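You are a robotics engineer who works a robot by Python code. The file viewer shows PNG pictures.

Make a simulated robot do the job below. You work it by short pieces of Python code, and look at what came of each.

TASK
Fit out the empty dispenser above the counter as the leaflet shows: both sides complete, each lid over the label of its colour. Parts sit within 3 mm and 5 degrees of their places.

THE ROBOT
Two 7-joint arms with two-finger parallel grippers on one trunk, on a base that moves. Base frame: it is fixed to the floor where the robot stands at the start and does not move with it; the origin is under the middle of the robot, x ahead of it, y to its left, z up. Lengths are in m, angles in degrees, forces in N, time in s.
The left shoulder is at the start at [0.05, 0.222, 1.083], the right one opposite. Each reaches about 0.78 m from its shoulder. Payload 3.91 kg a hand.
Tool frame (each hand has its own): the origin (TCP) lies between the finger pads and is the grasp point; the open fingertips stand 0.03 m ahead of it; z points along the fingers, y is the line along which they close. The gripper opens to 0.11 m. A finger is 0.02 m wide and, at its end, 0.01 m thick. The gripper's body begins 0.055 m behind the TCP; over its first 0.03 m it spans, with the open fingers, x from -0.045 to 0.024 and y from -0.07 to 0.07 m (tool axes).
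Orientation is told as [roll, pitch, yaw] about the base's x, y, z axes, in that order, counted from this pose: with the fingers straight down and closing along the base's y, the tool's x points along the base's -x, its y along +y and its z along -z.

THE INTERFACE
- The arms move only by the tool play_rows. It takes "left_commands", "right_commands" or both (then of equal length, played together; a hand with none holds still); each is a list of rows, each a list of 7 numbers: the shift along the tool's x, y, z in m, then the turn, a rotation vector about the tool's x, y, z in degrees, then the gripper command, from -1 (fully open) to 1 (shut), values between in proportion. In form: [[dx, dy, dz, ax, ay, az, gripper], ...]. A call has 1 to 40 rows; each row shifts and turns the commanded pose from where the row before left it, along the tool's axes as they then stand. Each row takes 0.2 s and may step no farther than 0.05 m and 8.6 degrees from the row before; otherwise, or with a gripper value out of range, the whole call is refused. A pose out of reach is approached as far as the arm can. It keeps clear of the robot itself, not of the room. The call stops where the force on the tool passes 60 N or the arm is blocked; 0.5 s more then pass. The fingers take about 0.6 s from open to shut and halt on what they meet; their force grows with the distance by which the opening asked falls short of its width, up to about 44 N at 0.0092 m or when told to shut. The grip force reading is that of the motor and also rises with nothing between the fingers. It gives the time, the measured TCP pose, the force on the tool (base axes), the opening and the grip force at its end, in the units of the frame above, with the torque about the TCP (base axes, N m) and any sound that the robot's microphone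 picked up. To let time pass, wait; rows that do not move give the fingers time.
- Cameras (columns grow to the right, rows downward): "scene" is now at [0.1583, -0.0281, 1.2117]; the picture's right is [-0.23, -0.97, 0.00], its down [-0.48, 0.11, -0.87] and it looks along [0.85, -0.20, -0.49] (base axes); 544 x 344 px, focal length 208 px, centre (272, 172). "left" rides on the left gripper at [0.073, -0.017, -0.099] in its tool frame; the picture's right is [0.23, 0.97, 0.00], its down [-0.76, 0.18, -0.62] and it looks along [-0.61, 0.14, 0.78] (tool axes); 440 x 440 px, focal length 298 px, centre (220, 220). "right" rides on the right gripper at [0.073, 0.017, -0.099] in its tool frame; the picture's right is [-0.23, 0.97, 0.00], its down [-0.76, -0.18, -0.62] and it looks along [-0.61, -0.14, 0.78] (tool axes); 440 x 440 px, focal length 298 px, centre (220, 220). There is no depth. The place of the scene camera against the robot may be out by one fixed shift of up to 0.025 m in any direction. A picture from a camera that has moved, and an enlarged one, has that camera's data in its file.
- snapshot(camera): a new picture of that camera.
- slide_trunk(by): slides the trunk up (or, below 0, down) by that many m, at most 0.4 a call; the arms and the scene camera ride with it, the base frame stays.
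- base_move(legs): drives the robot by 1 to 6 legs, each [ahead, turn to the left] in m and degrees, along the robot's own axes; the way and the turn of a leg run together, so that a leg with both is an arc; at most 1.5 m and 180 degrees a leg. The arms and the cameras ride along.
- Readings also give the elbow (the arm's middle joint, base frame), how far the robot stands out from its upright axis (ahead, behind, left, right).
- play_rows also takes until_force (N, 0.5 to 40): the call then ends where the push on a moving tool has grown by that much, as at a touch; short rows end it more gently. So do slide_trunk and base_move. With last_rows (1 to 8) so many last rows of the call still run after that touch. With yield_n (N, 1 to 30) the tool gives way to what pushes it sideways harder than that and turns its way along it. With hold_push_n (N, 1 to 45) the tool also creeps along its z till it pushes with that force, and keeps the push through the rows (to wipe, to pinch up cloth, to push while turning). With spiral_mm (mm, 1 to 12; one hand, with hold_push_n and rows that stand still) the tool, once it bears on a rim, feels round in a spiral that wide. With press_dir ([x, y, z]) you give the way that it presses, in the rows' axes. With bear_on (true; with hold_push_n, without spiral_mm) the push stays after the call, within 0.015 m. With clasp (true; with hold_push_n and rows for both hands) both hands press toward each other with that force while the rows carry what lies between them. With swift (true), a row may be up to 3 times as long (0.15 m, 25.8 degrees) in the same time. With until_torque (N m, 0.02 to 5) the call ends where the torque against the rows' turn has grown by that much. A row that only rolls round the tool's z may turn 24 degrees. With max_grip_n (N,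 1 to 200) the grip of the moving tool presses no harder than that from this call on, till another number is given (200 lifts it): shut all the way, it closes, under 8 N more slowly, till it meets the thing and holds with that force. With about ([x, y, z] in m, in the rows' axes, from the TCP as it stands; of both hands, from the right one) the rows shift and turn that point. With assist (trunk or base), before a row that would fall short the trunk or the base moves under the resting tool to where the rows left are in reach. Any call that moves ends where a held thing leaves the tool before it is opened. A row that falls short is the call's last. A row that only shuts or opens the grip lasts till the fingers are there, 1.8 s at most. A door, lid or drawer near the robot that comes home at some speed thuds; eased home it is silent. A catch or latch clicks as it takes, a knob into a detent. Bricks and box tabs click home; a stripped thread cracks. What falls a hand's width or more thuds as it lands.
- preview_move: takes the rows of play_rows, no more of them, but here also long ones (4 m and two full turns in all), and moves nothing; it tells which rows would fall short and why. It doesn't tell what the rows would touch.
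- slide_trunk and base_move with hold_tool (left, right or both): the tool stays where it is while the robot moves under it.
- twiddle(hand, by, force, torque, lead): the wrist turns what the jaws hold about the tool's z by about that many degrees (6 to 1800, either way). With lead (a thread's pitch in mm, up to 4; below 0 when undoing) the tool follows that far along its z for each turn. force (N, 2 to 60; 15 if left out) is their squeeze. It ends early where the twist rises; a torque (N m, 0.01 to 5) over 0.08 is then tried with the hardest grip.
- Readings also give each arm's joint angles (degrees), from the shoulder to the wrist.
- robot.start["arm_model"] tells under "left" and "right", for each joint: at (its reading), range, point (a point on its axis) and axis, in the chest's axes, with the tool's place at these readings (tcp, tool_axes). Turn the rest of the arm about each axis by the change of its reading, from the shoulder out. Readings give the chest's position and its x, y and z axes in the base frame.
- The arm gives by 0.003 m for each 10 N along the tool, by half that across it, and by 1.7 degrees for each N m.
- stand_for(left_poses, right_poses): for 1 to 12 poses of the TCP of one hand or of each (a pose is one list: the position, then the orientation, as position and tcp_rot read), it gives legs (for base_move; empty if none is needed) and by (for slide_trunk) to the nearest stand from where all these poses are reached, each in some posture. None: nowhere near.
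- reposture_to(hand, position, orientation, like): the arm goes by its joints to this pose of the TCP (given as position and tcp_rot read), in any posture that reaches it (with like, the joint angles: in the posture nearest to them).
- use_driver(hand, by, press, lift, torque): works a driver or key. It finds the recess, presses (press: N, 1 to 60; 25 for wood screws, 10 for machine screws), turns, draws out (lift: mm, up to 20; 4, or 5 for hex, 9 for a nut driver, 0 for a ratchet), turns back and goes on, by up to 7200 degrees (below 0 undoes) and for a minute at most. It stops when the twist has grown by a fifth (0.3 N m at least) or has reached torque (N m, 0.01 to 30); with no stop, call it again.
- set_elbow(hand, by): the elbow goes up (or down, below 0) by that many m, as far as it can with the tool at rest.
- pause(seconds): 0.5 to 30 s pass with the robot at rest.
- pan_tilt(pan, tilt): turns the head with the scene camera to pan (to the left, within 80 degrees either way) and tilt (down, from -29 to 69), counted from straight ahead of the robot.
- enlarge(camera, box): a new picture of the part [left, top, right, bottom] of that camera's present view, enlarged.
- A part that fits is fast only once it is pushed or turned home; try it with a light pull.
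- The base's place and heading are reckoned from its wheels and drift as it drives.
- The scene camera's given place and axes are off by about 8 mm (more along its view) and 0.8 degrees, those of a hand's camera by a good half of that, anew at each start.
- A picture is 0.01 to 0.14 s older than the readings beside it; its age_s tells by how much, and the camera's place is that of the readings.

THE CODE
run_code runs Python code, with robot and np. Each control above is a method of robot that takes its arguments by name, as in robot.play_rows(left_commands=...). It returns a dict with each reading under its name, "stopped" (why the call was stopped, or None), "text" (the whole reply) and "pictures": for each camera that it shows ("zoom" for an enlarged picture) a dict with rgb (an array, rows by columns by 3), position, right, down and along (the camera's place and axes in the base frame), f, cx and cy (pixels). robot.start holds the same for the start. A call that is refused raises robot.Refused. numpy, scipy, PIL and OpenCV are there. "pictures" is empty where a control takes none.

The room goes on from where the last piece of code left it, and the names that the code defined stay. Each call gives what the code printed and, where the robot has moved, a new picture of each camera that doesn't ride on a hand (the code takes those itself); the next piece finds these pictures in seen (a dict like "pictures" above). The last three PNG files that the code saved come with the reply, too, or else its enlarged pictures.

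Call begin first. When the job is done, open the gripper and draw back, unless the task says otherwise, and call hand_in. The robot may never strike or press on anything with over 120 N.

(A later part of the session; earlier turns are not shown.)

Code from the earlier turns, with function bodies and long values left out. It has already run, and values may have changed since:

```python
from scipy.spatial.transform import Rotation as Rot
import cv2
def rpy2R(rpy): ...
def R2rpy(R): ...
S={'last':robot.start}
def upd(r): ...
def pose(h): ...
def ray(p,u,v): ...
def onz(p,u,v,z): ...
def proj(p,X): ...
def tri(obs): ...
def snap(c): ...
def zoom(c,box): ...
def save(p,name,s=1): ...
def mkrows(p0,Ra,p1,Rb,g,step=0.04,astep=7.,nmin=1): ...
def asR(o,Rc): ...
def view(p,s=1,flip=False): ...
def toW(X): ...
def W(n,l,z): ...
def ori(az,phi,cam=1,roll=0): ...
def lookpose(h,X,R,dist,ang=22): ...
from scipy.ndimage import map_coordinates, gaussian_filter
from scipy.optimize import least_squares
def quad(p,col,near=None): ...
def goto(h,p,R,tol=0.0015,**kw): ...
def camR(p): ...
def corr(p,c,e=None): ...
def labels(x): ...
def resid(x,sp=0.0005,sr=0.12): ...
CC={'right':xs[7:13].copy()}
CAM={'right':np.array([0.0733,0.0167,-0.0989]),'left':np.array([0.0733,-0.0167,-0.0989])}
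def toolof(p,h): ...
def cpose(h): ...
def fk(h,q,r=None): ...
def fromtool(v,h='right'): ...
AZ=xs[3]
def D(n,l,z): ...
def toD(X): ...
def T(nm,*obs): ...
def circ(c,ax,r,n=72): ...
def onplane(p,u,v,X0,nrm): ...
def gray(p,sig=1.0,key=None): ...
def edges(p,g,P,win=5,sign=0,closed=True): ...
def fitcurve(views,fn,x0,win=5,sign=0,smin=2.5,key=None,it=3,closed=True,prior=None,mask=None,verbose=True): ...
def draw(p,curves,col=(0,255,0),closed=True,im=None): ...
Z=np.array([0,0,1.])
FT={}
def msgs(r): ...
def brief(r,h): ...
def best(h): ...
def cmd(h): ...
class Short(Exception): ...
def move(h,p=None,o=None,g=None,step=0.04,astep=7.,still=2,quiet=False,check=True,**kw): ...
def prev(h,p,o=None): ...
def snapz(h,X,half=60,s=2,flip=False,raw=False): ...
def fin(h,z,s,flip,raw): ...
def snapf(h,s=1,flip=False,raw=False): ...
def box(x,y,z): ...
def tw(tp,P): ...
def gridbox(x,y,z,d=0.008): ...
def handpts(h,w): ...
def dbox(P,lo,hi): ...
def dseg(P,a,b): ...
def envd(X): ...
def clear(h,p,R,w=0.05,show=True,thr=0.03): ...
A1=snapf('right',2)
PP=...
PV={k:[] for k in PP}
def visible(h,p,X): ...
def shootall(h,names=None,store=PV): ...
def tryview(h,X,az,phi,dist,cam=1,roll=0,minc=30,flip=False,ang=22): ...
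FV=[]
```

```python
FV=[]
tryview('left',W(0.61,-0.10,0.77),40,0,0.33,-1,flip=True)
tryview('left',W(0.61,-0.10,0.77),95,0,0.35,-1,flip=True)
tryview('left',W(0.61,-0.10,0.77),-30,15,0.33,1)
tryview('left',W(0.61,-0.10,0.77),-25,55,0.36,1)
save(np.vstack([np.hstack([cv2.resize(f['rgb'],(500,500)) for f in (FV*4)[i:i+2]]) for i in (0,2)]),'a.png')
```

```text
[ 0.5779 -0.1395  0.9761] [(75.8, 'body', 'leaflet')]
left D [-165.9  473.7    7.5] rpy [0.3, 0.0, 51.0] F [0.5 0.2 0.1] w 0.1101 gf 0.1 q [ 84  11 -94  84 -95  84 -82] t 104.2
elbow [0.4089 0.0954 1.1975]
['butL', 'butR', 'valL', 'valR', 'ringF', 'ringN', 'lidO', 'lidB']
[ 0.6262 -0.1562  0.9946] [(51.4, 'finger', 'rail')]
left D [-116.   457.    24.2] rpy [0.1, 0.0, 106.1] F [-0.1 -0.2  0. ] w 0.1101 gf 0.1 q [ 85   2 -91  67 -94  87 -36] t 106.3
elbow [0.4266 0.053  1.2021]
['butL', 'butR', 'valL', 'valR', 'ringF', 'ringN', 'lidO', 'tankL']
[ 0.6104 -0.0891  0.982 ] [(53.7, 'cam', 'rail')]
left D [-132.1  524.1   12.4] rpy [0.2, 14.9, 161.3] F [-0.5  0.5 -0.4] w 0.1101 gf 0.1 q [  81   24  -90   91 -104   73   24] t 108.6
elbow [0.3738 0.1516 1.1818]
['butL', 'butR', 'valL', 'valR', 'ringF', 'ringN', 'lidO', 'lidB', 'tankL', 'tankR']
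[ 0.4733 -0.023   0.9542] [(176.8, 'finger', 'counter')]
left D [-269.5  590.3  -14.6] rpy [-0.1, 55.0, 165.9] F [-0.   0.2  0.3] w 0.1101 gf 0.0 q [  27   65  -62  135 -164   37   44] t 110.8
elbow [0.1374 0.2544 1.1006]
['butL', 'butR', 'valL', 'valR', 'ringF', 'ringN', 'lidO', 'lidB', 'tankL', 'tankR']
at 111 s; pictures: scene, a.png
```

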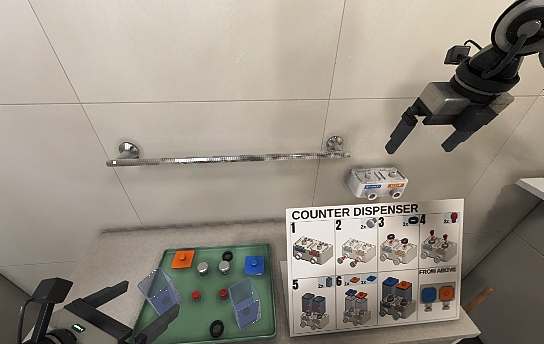

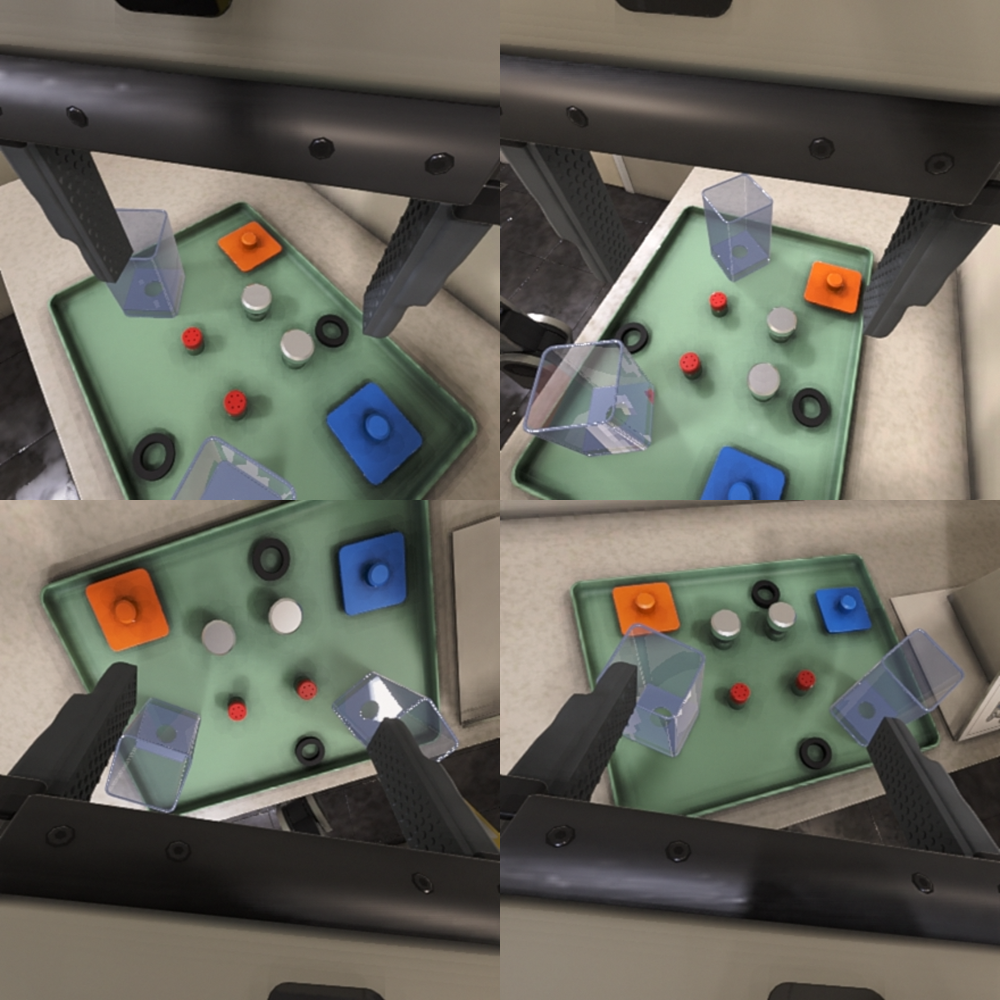

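```python
def sheet(ims,n=5,sz=260):
    ims=[cv2.resize(i['rgb'] if isinstance(i,dict) else i,(sz,sz),interpolation=cv2.INTER_AREA) for i in ims]
    while len(ims)%n: ims.append(np.zeros((sz,sz,3),np.uint8))
    return np.vstack([np.hstack(ims[i:i+n]) for i in range(0,len(ims),n)])
save(sheet(PV['valL']+PV['butL']),'a.png')
save(sheet([view(PV[k][5],1,True) for k in ('butL','valL')]+[view(PV['ringN'][3],1,True),view(PV['lidB'][2],1,True)],2,550),'b.png')
print({k:len(v) for k,v in PV.items()})
```

```text
{'butL': 10, 'butR': 10, 'valL': 10, 'valR': 10, 'ringF': 9, 'ringN': 8, 'lidO': 8, 'lidB': 6, 'tankL': 9, 'tankR': 5}
at 111 s; pictures: a.png, b.png
```

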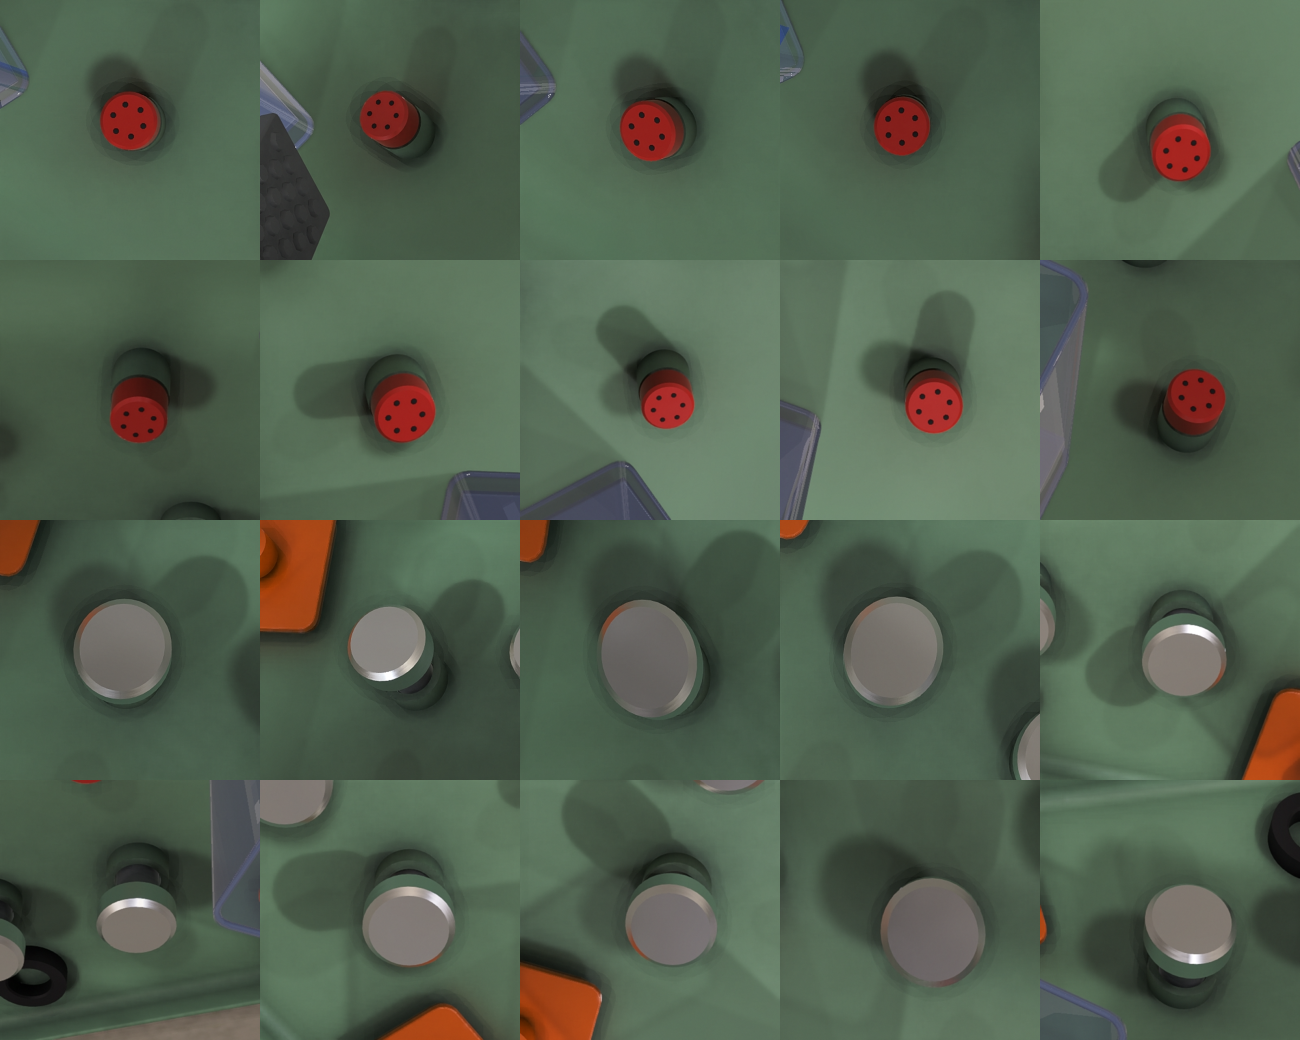

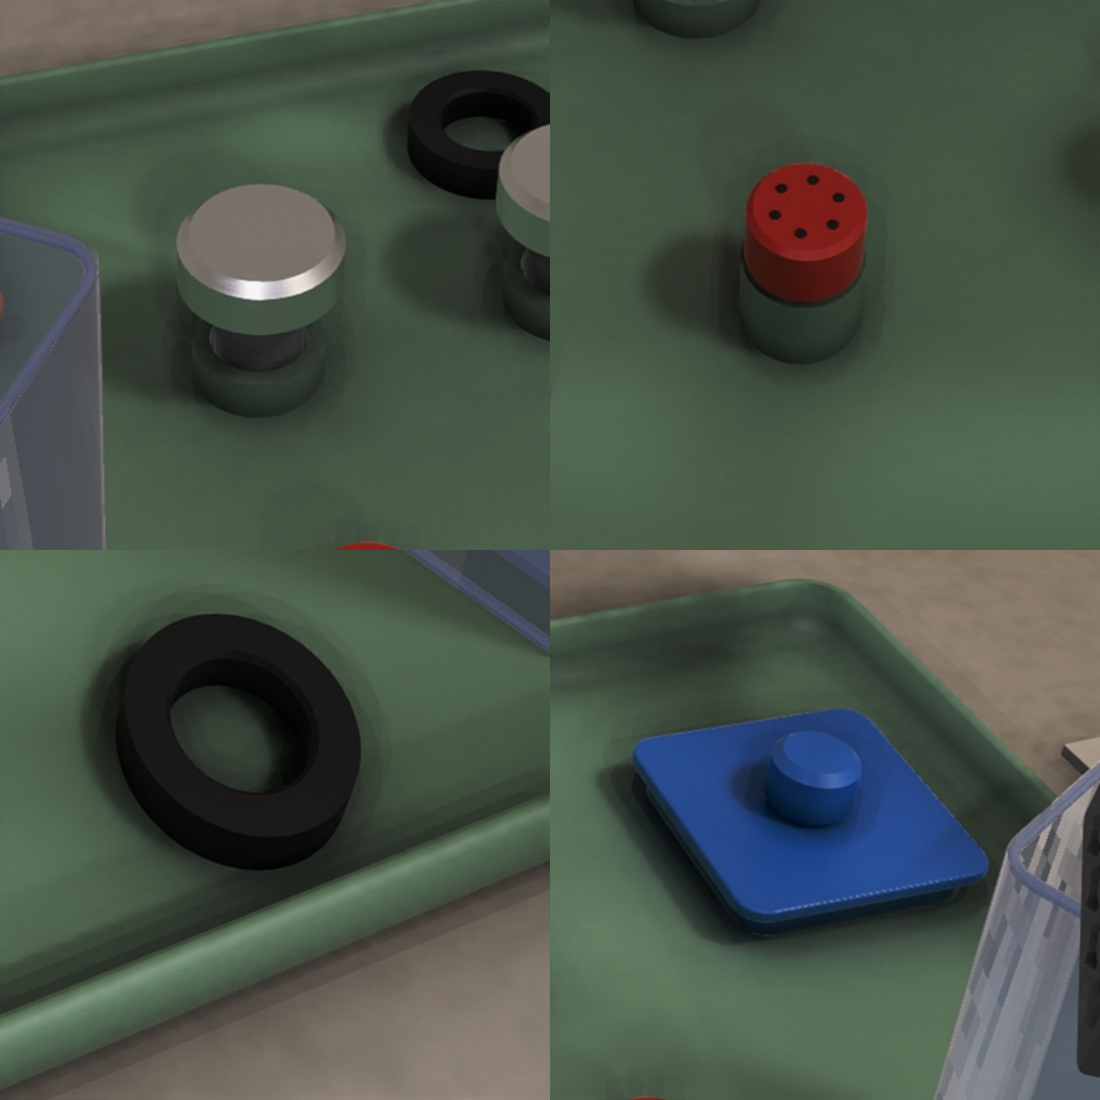

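```python
def valve_c(p):
    im=p['rgb'].astype(float); red=((im[...,0]-im[...,1])>40).astype(np.uint8)
    cs,hi=cv2.findContours(red,cv2.RETR_CCOMP,cv2.CHAIN_APPROX_NONE)
    hs=[c for c,h in zip(cs,hi[0]) if h[3]>=0 and 25<cv2.contourArea(c)<900]
    if len(hs)!=6: return None
    return np.mean([[cv2.moments(c)['m10']/cv2.moments(c)['m00'],cv2.moments(c)['m01']/cv2.moments(c)['m00']] for c in hs],0)+0.5
def ring_c(p,X):
    im=p['rgb'].astype(float); m=((im[...,1]<48)&(im[...,1]-im[...,0]<5)).astype(np.uint8)
    m=cv2.morphologyEx(m,cv2.MORPH_OPEN,np.ones((5,5),np.uint8))
    cs,_=cv2.findContours(m,cv2.RETR_EXTERNAL,cv2.CHAIN_APPROX_NONE); uv=proj(p,X)
    cs=[c for c in cs if cv2.contourArea(c)>5000]
    if not cs: return None
    c=min(cs,key=lambda c:np.linalg.norm(c[:,0].mean(0)-uv))
    if cv2.contourArea(c)/cv2.contourArea(cv2.convexHull(c))<0.98: return None
    M=cv2.moments(c); return np.array([M['m10'],M['m01']])/M['m00']+0.5
OB=[]
for k in ('valL','valR','ringF','ringN'):
    for v in PV[k]:
        c=valve_c(v) if k[0]=='v' else ring_c(v,PP[k])
        if c is not None: OB.append((k,v,c))
names=['valL','valR','ringF','ringN']; vid={}
for k,v,c in OB: vid.setdefault(tuple(v['tool'][0].round(4)),len(vid))
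print(len(OB),len(vid))
def camfix(v,x): return corr(v,x[12:18] if v['hand']=='left' else np.zeros(6),x[18+6*vid[tuple(v['tool'][0].round(4))]:][:6])
def res2(x):
    o=[x[12:15]/0.005,x[15:18]/0.5,(x[18:].reshape(-1,6)/[4e-4,4e-4,4e-4,.08,.08,.08]).ravel()]
    for k,v,c in OB: o.append((proj(camfix(v,x),x[3*names.index(k):][:3])-c)/(1.0 if k[0]=='v' else 3))
    return np.concatenate(o)
s2=least_squares(res2,np.r_[np.concatenate([PP[k] for k in names]),np.zeros(6+6*len(vid))],x_scale='jac',loss='soft_l1');x2=s2.x
for i,k in enumerate(names): print(k,toW(x2[3*i:3*i+3]))
print(x2[12:18]*[1e3,1e3,1e3,1,1,1],np.sqrt(np.diag(np.linalg.inv(s2.jac.T@s2.jac)))[:18],s2.cost)
print(x2[18:].reshape(-1,6)*[1e3,1e3,1e3,1,1,1]); print(s2.fun[6+6*len(vid):].round(1))
```

```text
32 10
valL [ 0.5671 -0.0697  0.7886]
valR [ 0.5662 -0.1397  0.7885]
ringF [ 0.6825 -0.1387  0.7679]
ringN [ 0.4937 -0.1298  0.7681]
[ 5.9129 -7.4725 -3.2515 -0.2405 -0.1581  0.0366] [0.0002 0.0002 0.0007 0.0002 0.0002 0.0007 0.0004 0.0003 0.001  0.0003 0.0003 0.0008 0.0011 0.0011 0.0008 0.1774 0.2071 0.1047] 13.044831345913822
[[-0.1584  0.0662 -0.0209  0.0082  0.0231 -0.0135]
 [ 0.0705 -0.3725 -0.1816 -0.0769 -0.008  -0.0149]
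 [ 0.015  -0.3428  0.0253 -0.0473  0.0009  0.0094]
 [ 0.3936 -1.4258 -0.0192 -0.0906 -0.0422 -0.0015]
 [-0.1601  0.195   0.0434  0.0292  0.0224  0.008 ]
 [ 0.0706  0.2883  0.0282  0.033  -0.008   0.0199]
 [-0.0881 -0.271  -0.2313 -0.0445 -0.0004  0.0221]
 [-0.0625  0.3073  0.2983  0.0568  0.0155  0.0043]
 [-0.4304  0.2048 -0.0887  0.0288  0.0488 -0.0133]
 [ 0.4613  0.3036  0.1702  0.0271 -0.0614  0.0087]]
[ 0.  -0.1  0.4 -0.1 -0.1 -0.   0.2  0.   0.3 -0.   0.3  0.1  0.2 -0.7  0.2  0.3  0.2 -0.1 -0.3 -0.3 -0.1  0.1 -0.2  0.1  0.2 -0.   0.3 -0.1 -0.1
 -0.  -0.1 -0.1 -0.1  0.1 -0.   0.  -0.3  0.1  0.2 -0.1  0.1  0.2 -0.   0.  -0.2  0.2 -0.2  0.2 -0.8 -0.2  0.1  0.4  0.5 -0.   0.3  0.5 -0.2  0.1
 -0.2  0.3 -0.1  0.6 -0.3  0.6]
at 111 s; pictures: none, as the robot has not moved
```

```python
CC['left']=x2[12:18].copy()
for k in PV: PV[k]=[camfix(v,x2) for v in PV[k]]
for i,k in enumerate(names): PP[k]=x2[3*i:3*i+3]
def pads(tp,w):
    return [tw(tp,[[-0.01,s*w/2,-0.03],[-0.01,s*w/2,0.03],[0.01,s*w/2,0.03],[0.01,s*w/2,-0.03]]) for s in (1,-1)]
out=[]
for h in ('right','left'):
    tp=best(h); w=S['last'][h+'_grip_width']
    for s in (-1,1):
        z=snapz(h,tw(tp,[0,s*w/2,0.02]),45,1.5); out.append(draw(z,pads(z['tool'],w),closed=False))
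save(sheet(out,2,600),'a.png')
```

```text
at 111 s; pictures: a.png
```

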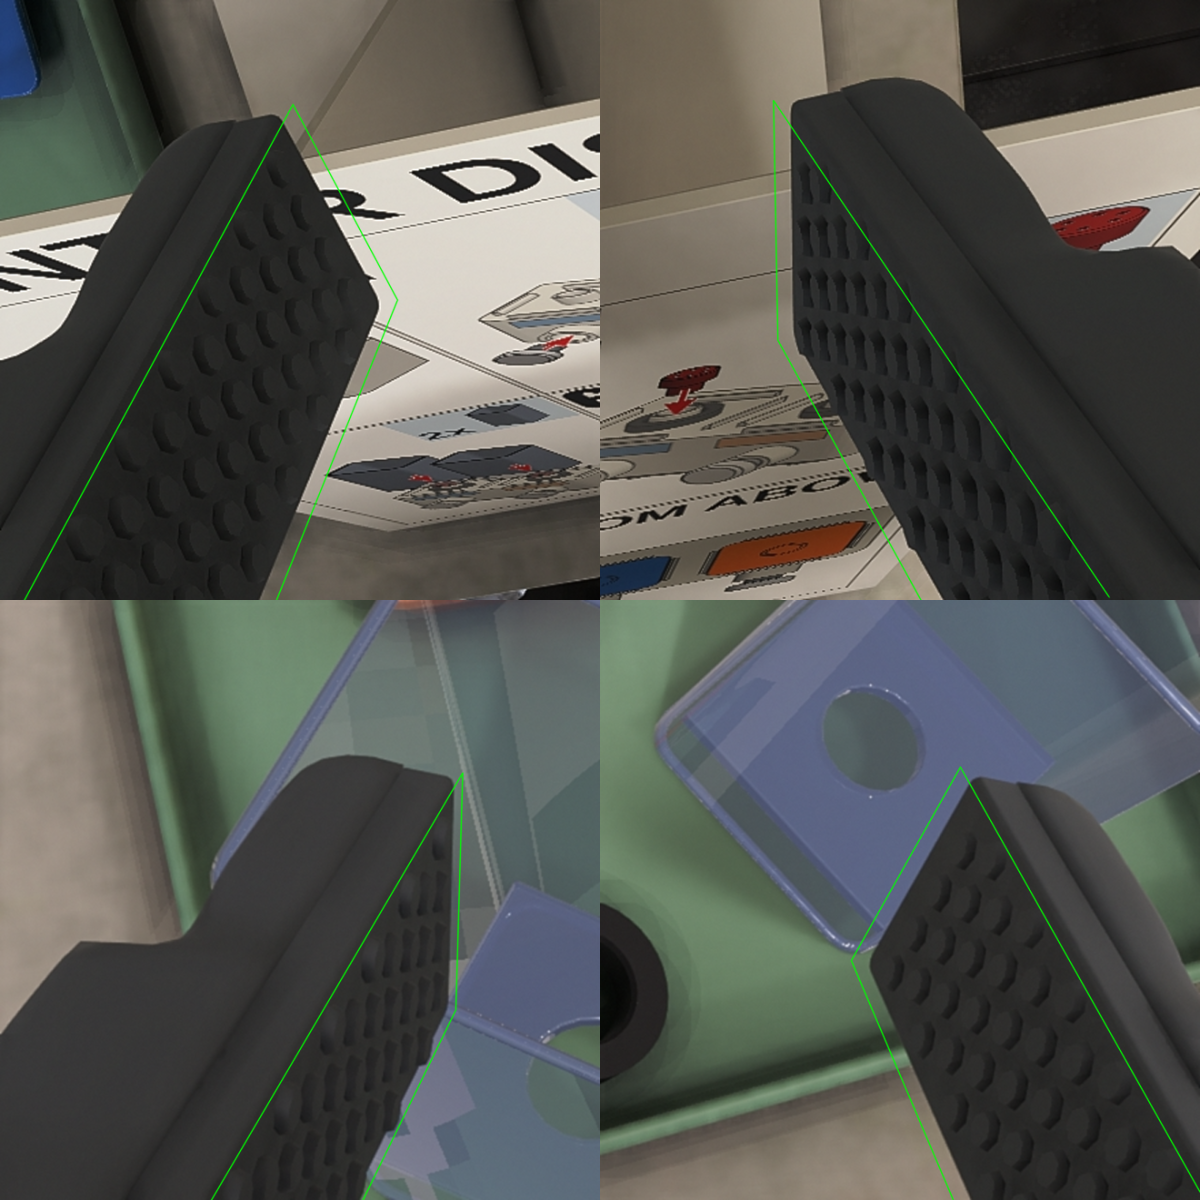

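```python
out=[]
for h in ('right','left'):
    for g in (0.55,1):
        r=move(h,g=g,still=5,quiet=True); w=r[h+'_grip_width']; tp=best(h)
        z=snapz(h,tw(tp,[0,0,0.02]),45,1.5); im=np.clip(z['rgb'].astype(float)*1.6,0,255).astype(np.uint8); out.append(draw(z,pads(z['tool'],w),closed=False,im=im))
    move(h,g=0,still=4,quiet=True)
save(sheet(out,2,600),'a.png')
for k in ('butL','butR'):
    x=np.r_[PP[k][:2],0.80,0.013]
    # start from the bright disc
    ob=[]
    for v in PV[k]:
        im=v['rgb'].astype(float); m=((im[...,0]>im[...,1]-2)&(im[...,2]>70)&(im[...,0]-im[...,2]<35)).astype(np.uint8)
        m=cv2.morphologyEx(m,cv2.MORPH_OPEN,np.ones((9,9),np.uint8))
        n,lab,st,ce=cv2.connectedComponentsWithStats(m); uv=proj(v,PP[k]+[0,0,0.01])
        i=min([i for i in range(1,n) if st[i,4]>5000],key=lambda i:np.linalg.norm(ce[i]-uv)); ob.append((v,*(ce[i]+0.5)))
    X,res=tri(ob); print(k,toW(X),res*1e3)
    x=fitcurve(PV[k],lambda x:circ(x[:3],Z,x[3]),np.r_[X-[0,0,0.001],0.0145],win=10,sign=-1,key=lambda im:im[...,0]-im[...,1]*0.8); print(toW(x[:3]),x[3]); PP[k]=x[:3]
    FT[k]=x
v=view(PV['butL'][5],1.5,True);x=FT['butL']
save(draw(v,[circ(x[:3]-[0,0,dz],Z,r) for dz,r in [(0,x[3]),(-0.002,x[3]-0.002),(0.009,x[3]),(x[2]-0.7645,0.012)]]),'b.png')
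```

```text
butL [ 0.6373 -0.0755  0.7938] [0.6369 0.4691 0.3275 0.7673 0.2682 0.4878 0.0759 0.347  0.6844 0.2063]
  pts 648 med res 0.42
[ 0.6371 -0.0755  0.795 ] 0.014496451413163714
butR [ 0.6366 -0.1355  0.7938] [0.6991 0.4288 0.1206 0.6893 0.3111 0.7158 0.487  0.5143 0.5994 0.2878]
  pts 606 med res 0.45
[ 0.6364 -0.1356  0.795 ] 0.01449145342336199
at 121 s; pictures: scene, a.png, b.png
```

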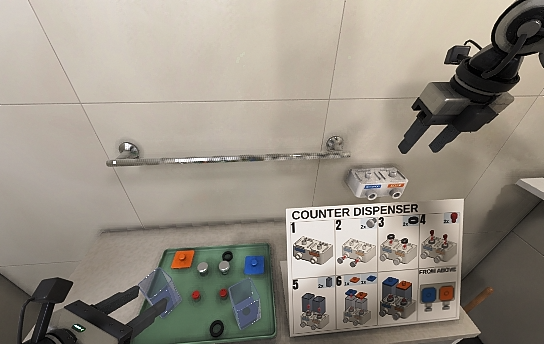

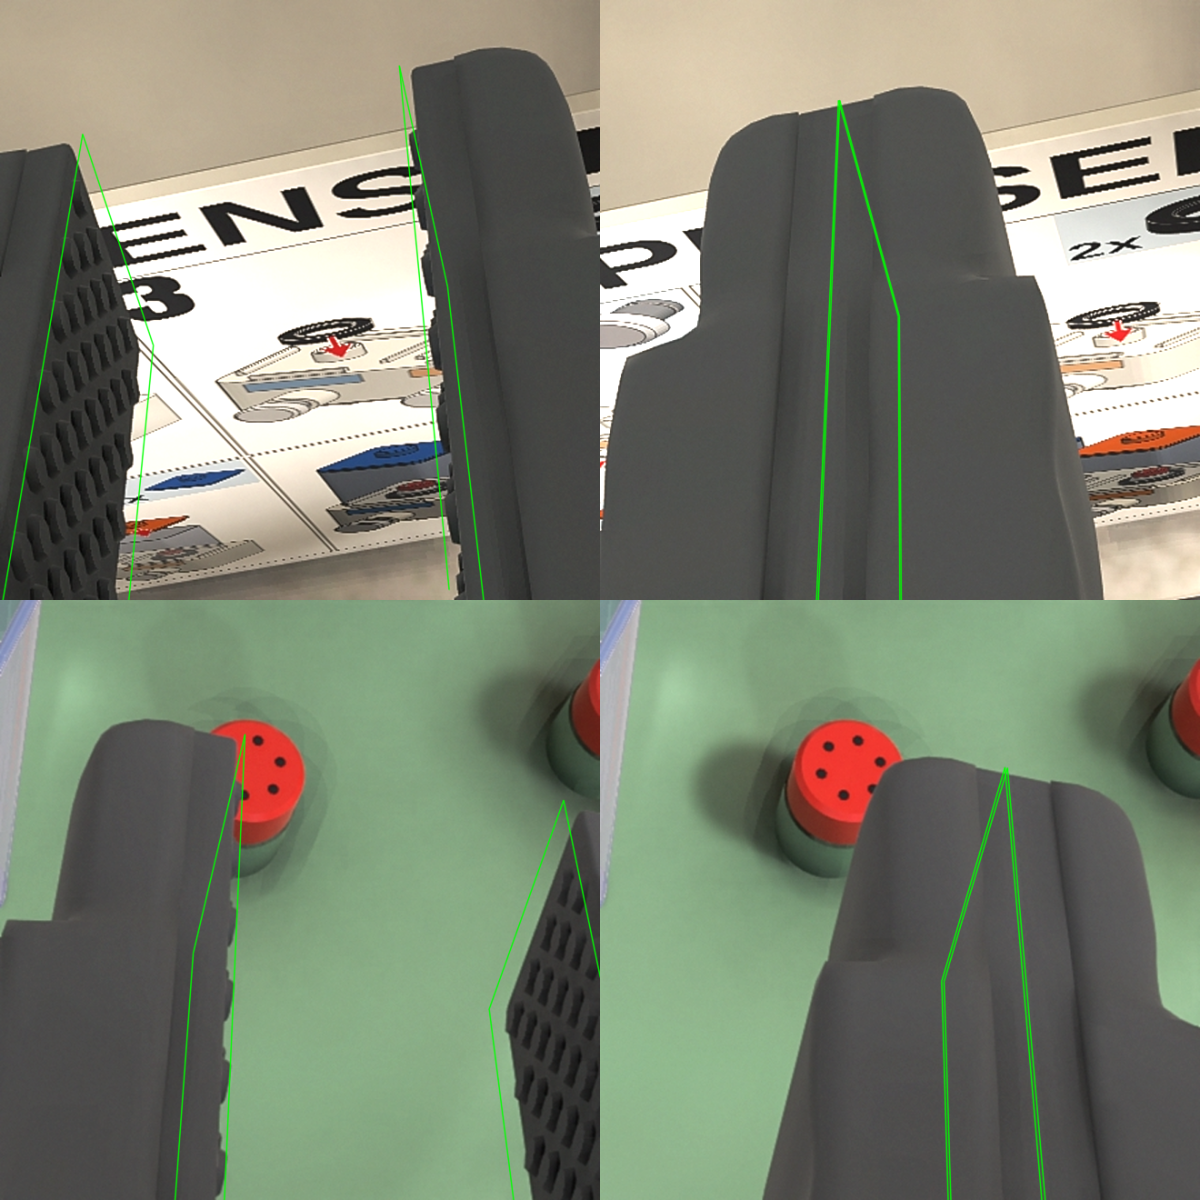

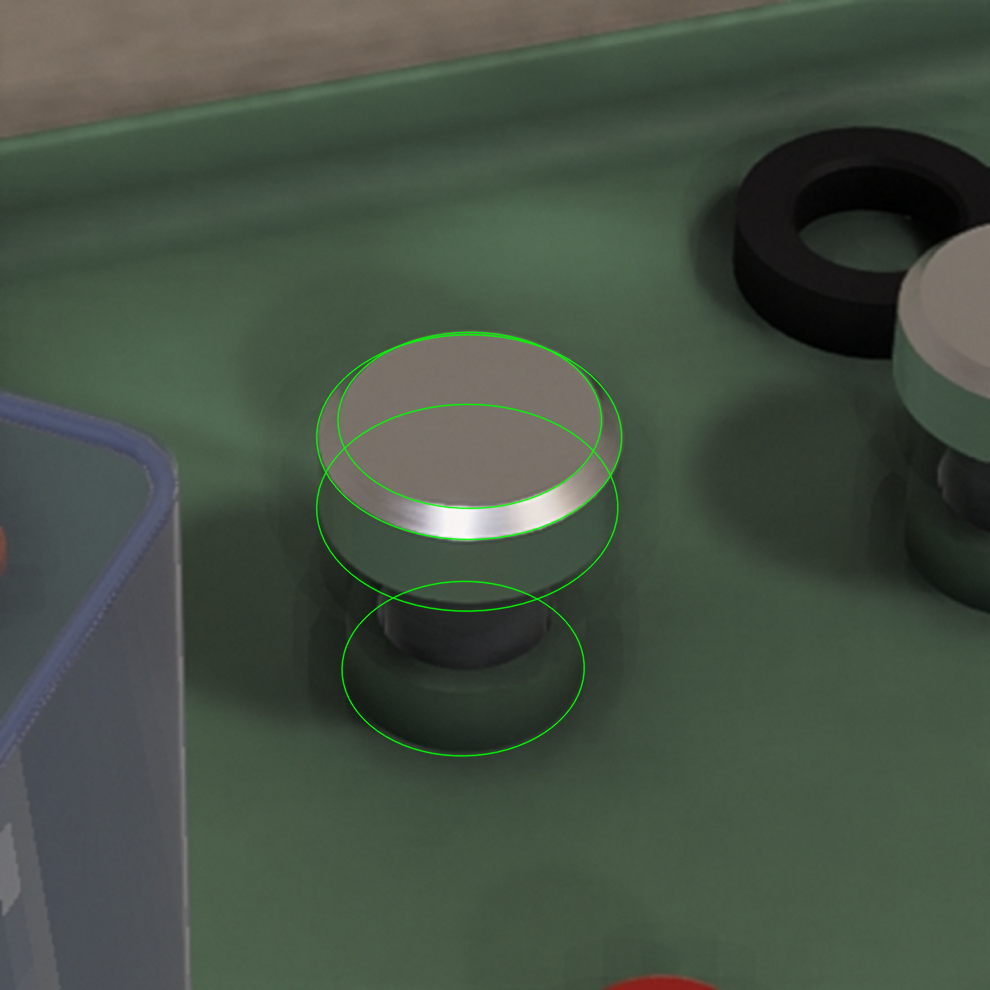

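```python
for k in ('tankL','tankR'): print(k,[v['hand'][0] for v in PV[k]])
save(sheet([PV['tankL'][i] for i in (0,1,3,7)],2,660),'a.png')
save(sheet([PV['tankR'][i] for i in (0,1,2,4)],2,660),'b.png')
```

```text
tankL ['r', 'r', 'r', 'r', 'l', 'l', 'l', 'l', 'l']
tankR ['r', 'r', 'l', 'l', 'l']
at 121 s; pictures: a.png, b.png
```

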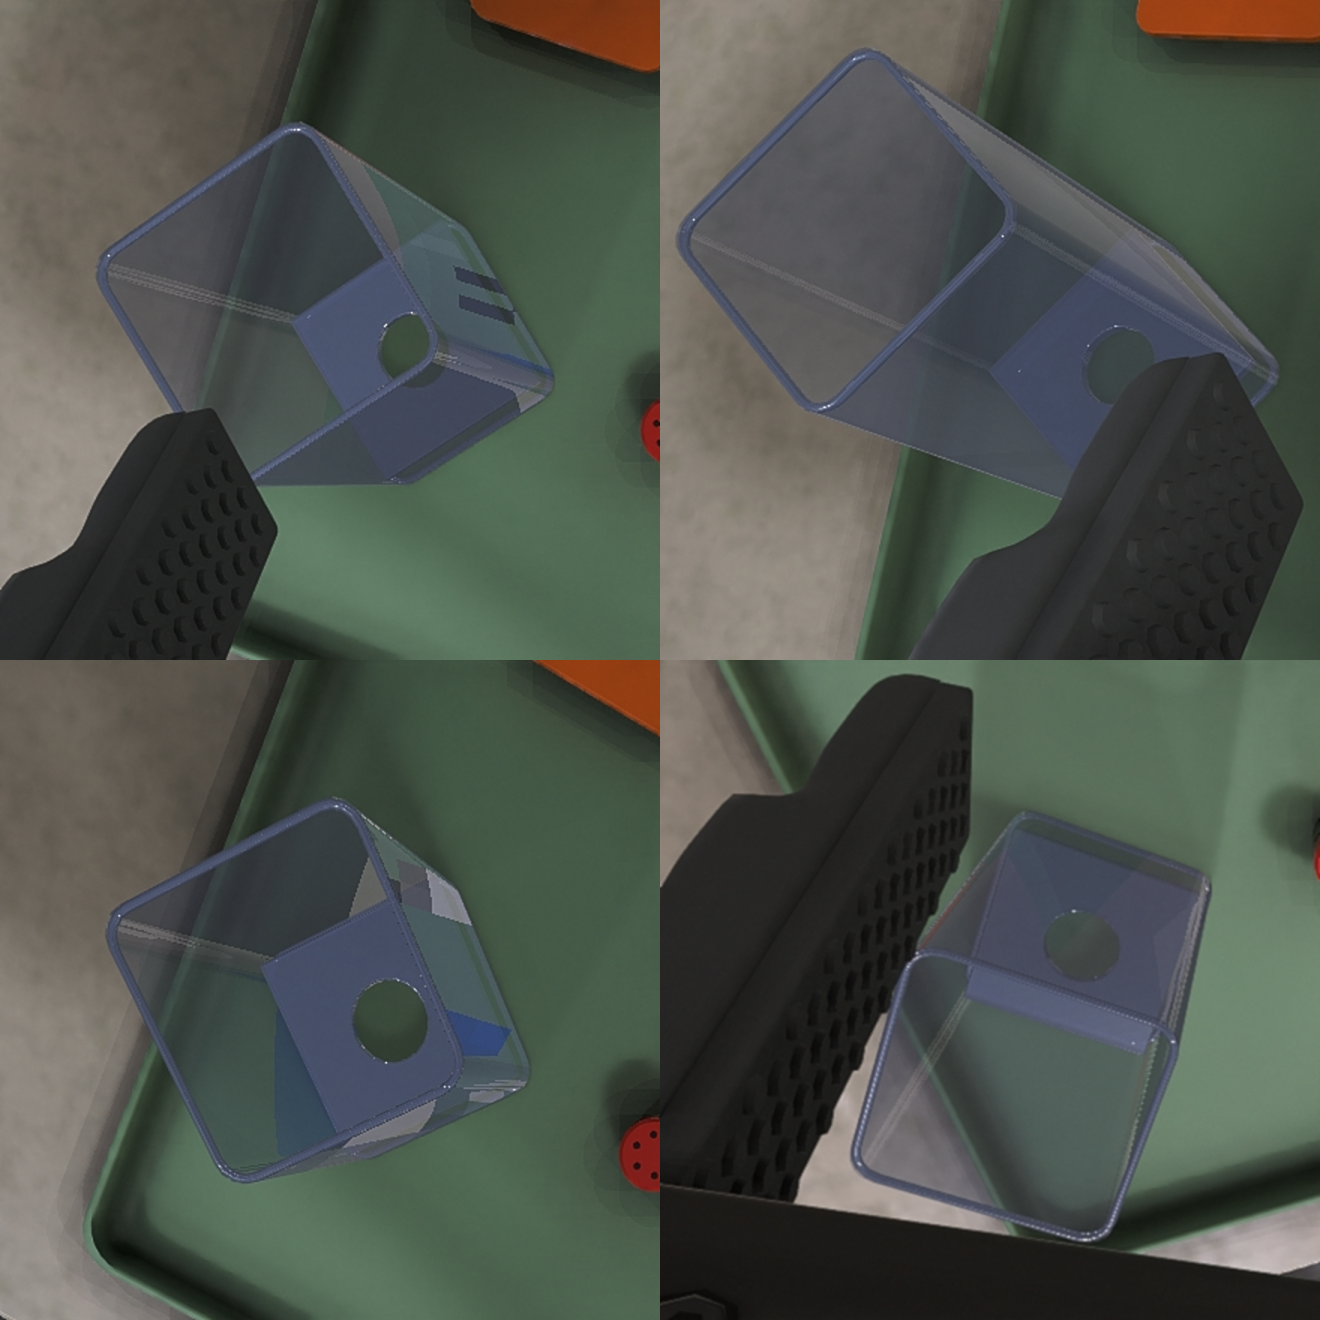

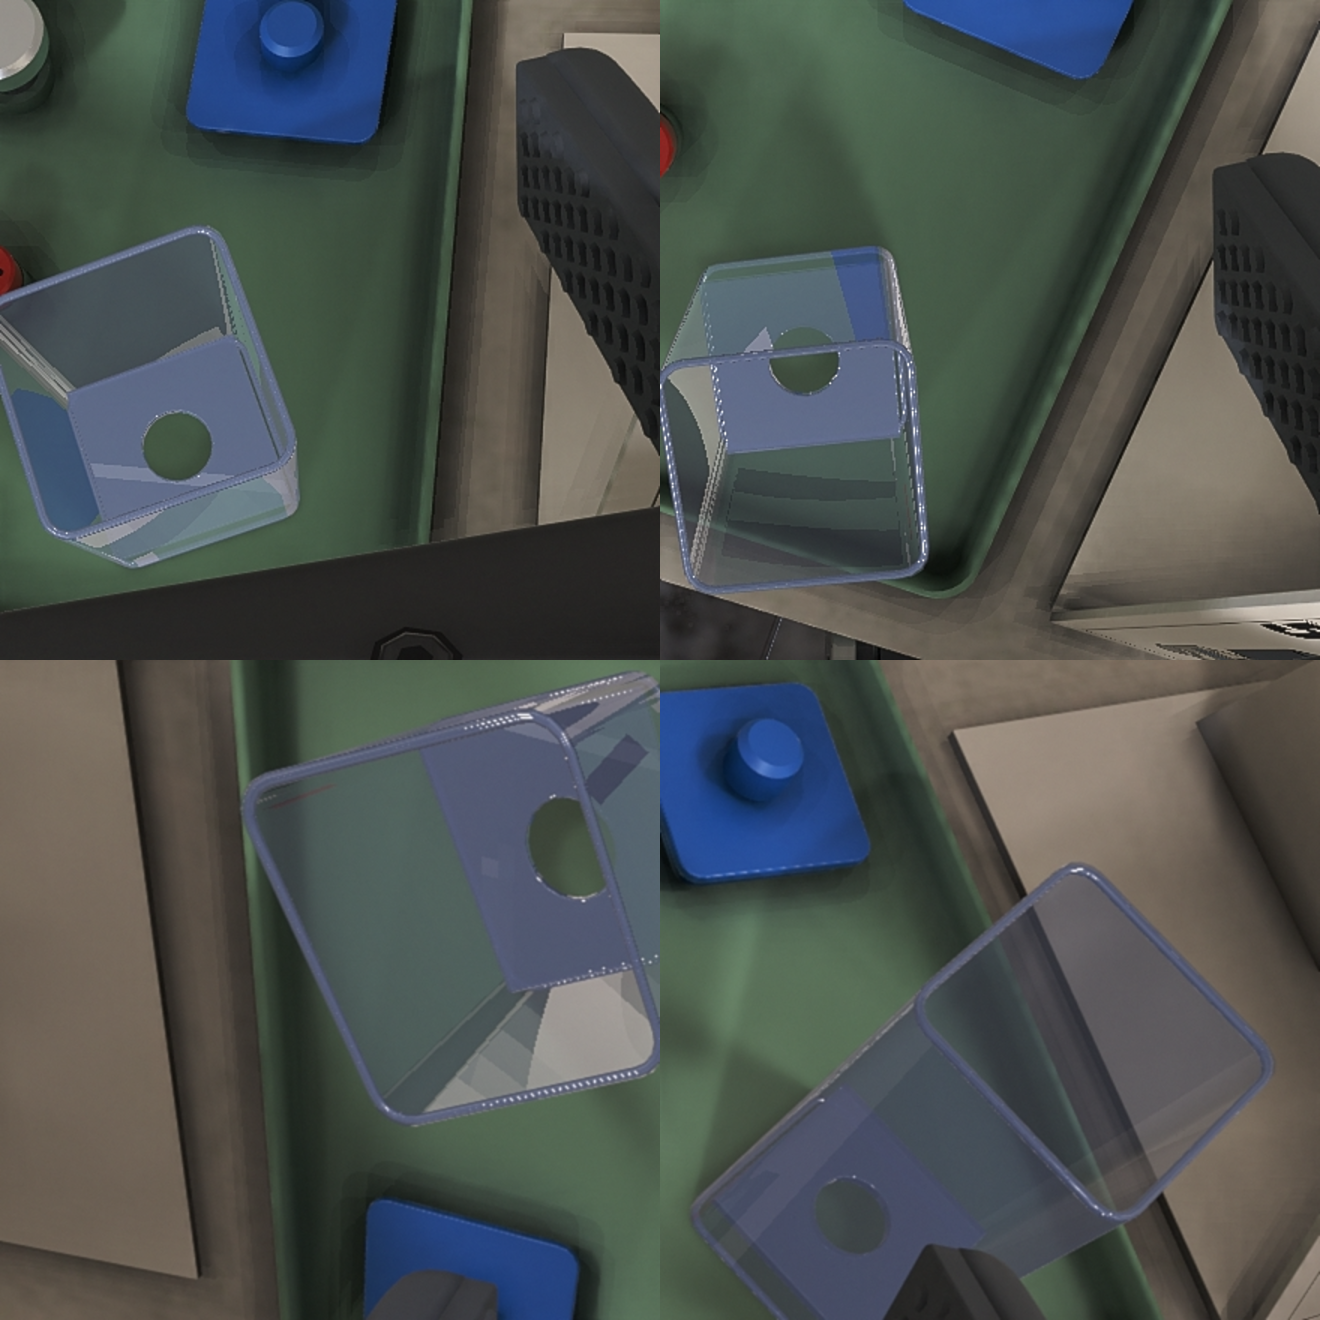

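```python
def rrect(c,yaw,a,b,r,n=14,R=None):
    P=[]
    for i,(sx,sy) in enumerate([(1,1),(-1,1),(-1,-1),(1,-1)]):
        t=np.radians(90*i+np.linspace(0,90,5)); arc=np.stack([sx*(a/2-r)+r*np.cos(t),sy*(b/2-r)+r*np.sin(t)],1); P+=list(arc)
        s2x,s2y=[(1,1),(-1,1),(-1,-1),(1,-1)][(i+1)%4]; nx=np.array([s2x*(a/2-r)+r*np.cos(t[-1]),s2y*(b/2-r)+r*np.sin(t[-1])])
        P+=[arc[-1]+(nx-arc[-1])*f for f in np.linspace(0,1,n+2)[1:-1]]
    P=np.c_[np.array(P),np.zeros(len(P))]
    M=Rot.from_euler('z',yaw+AZ,degrees=True).as_matrix()
    if R is not None: M=R@M
    return np.array(c)+P@M.T
def edges(p,g,P,win=5,sign=0,closed=True):
    uv=proj(p,P); t=np.roll(uv,-1,0)-np.roll(uv,1,0) if closed else np.gradient(uv,axis=0)
    t/=np.linalg.norm(t,axis=1)[:,None]+1e-9; nn=np.stack([t[:,1],-t[:,0]],1)
    if closed and ((uv-uv.mean(0))*nn).sum()<0: nn=-nn
    ds=np.arange(-win,win+.01,0.25); X=uv[:,None]+nn[:,None]*ds[None,:,None]-0.5
    f=lambda X: map_coordinates(g,[X[...,1],X[...,0]],order=1,mode='nearest')
    if isinstance(sign,tuple):
        hw=sign[1]; o=nn[:,None]*hw; o2=nn[:,None]*hw*0.35; gr=(f(X)+f(X+o2)+f(X-o2))/3-np.maximum(f(X+o),f(X-o))
    else:
        gr=np.gradient(f(X),axis=1)*4; gr=np.abs(gr) if sign==0 else gr*sign
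    k=gr.argmax(1); s=gr.max(1); ok=(k>0)&(k<len(ds)-1)&(uv>3).all(1)&(uv<np.array(g.shape[::-1])-3).all(1)
    w=np.clip(gr-0.7*s[:,None],0,None)*(np.abs(ds[None]-ds[k][:,None])<2.5); off=(w@ds)/(w.sum(1)+1e-9)
    return uv+nn*off[:,None],nn,s*ok
k=880/660
def ob(name,i,u,v): return (PV[name][i],(u%660)*k,(v%660)*k)
cL=[tri([ob('tankL',0,298,128),ob('tankL',1,866,54),ob('tankL',3,340,803)])[0],tri([ob('tankL',0,103,266),ob('tankL',1,683,236),ob('tankL',3,115,922)])[0],
    tri([ob('tankL',1,815,407),ob('tankL',3,238,1176)])[0],tri([ob('tankL',0,433,346),ob('tankL',1,1010,220),ob('tankL',3,456,1078)])[0]]
cR=[tri([ob('tankR',0,211,233),ob('tankR',1,905,350),ob('tankR',4,1078,868)])[0],tri([ob('tankR',0,289,458),ob('tankR',1,919,570),ob('tankR',4,1268,1067)])[0],
    tri([ob('tankR',0,58,534),ob('tankR',1,698,586),ob('tankR',4,1120,1217)])[0],tri([ob('tankR',1,668,371),ob('tankR',4,921,1008)])[0]]
blue=lambda im: im[...,2]-(im[...,0]+im[...,1])/2
for nm,c in (('tankL',cL),('tankR',cR)):
    c=np.array(c); print(np.array([toW(i) for i in c])); e=toW(c[1]-c[0]); yaw=np.degrees(np.arctan2(e[1],e[0]))
    x0_=np.r_[c.mean(0),yaw,np.linalg.norm(c[1]-c[0])+0.003,np.linalg.norm(c[2]-c[1])+0.003,0.005]
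    x=fitcurve(PV[nm],lambda x:rrect(x[:3],x[3],x[4],x[5],x[6]),x0_,win=9,sign=('r',8),key=blue,smin=4); print(nm,toW(x[:3]),x[3:]); FT[nm]=x
save(sheet([draw(PV[nm][i],[rrect(FT[nm][:3],*FT[nm][3:])]) for nm,i in (('tankL',1),('tankL',3),('tankR',1),('tankR',4))],2,600),'a.png')
out=[]
for nm,key,sg in (('lidO',lambda im:im[...,0]-im[...,1],-1),('lidB',lambda im:im[...,2]-im[...,1],-1)):
    out+=[v for v in PV[nm][:3]]
save(sheet(out,3,440),'b.png')
```

```text
[[ 0.5999  0.0109  0.8638]
 [ 0.561   0.0428  0.8638]
 [ 0.5283  0.0027  0.8651]
 [ 0.567  -0.0293  0.8643]]
  pts 581 med res 0.6
tankL [0.5638 0.0067 0.8635] [140.54     0.0544   0.0545   0.0061]
[[ 0.5563 -0.2122  0.8633]
 [ 0.5088 -0.233   0.8635]
 [ 0.4884 -0.1865  0.8642]
 [ 0.5355 -0.1657  0.8635]]
  pts 279 med res 0.55
tankR [ 0.5223 -0.1989  0.8636] [-155.6856    0.0544    0.0545    0.0061]
at 121 s; pictures: a.png, b.png
```

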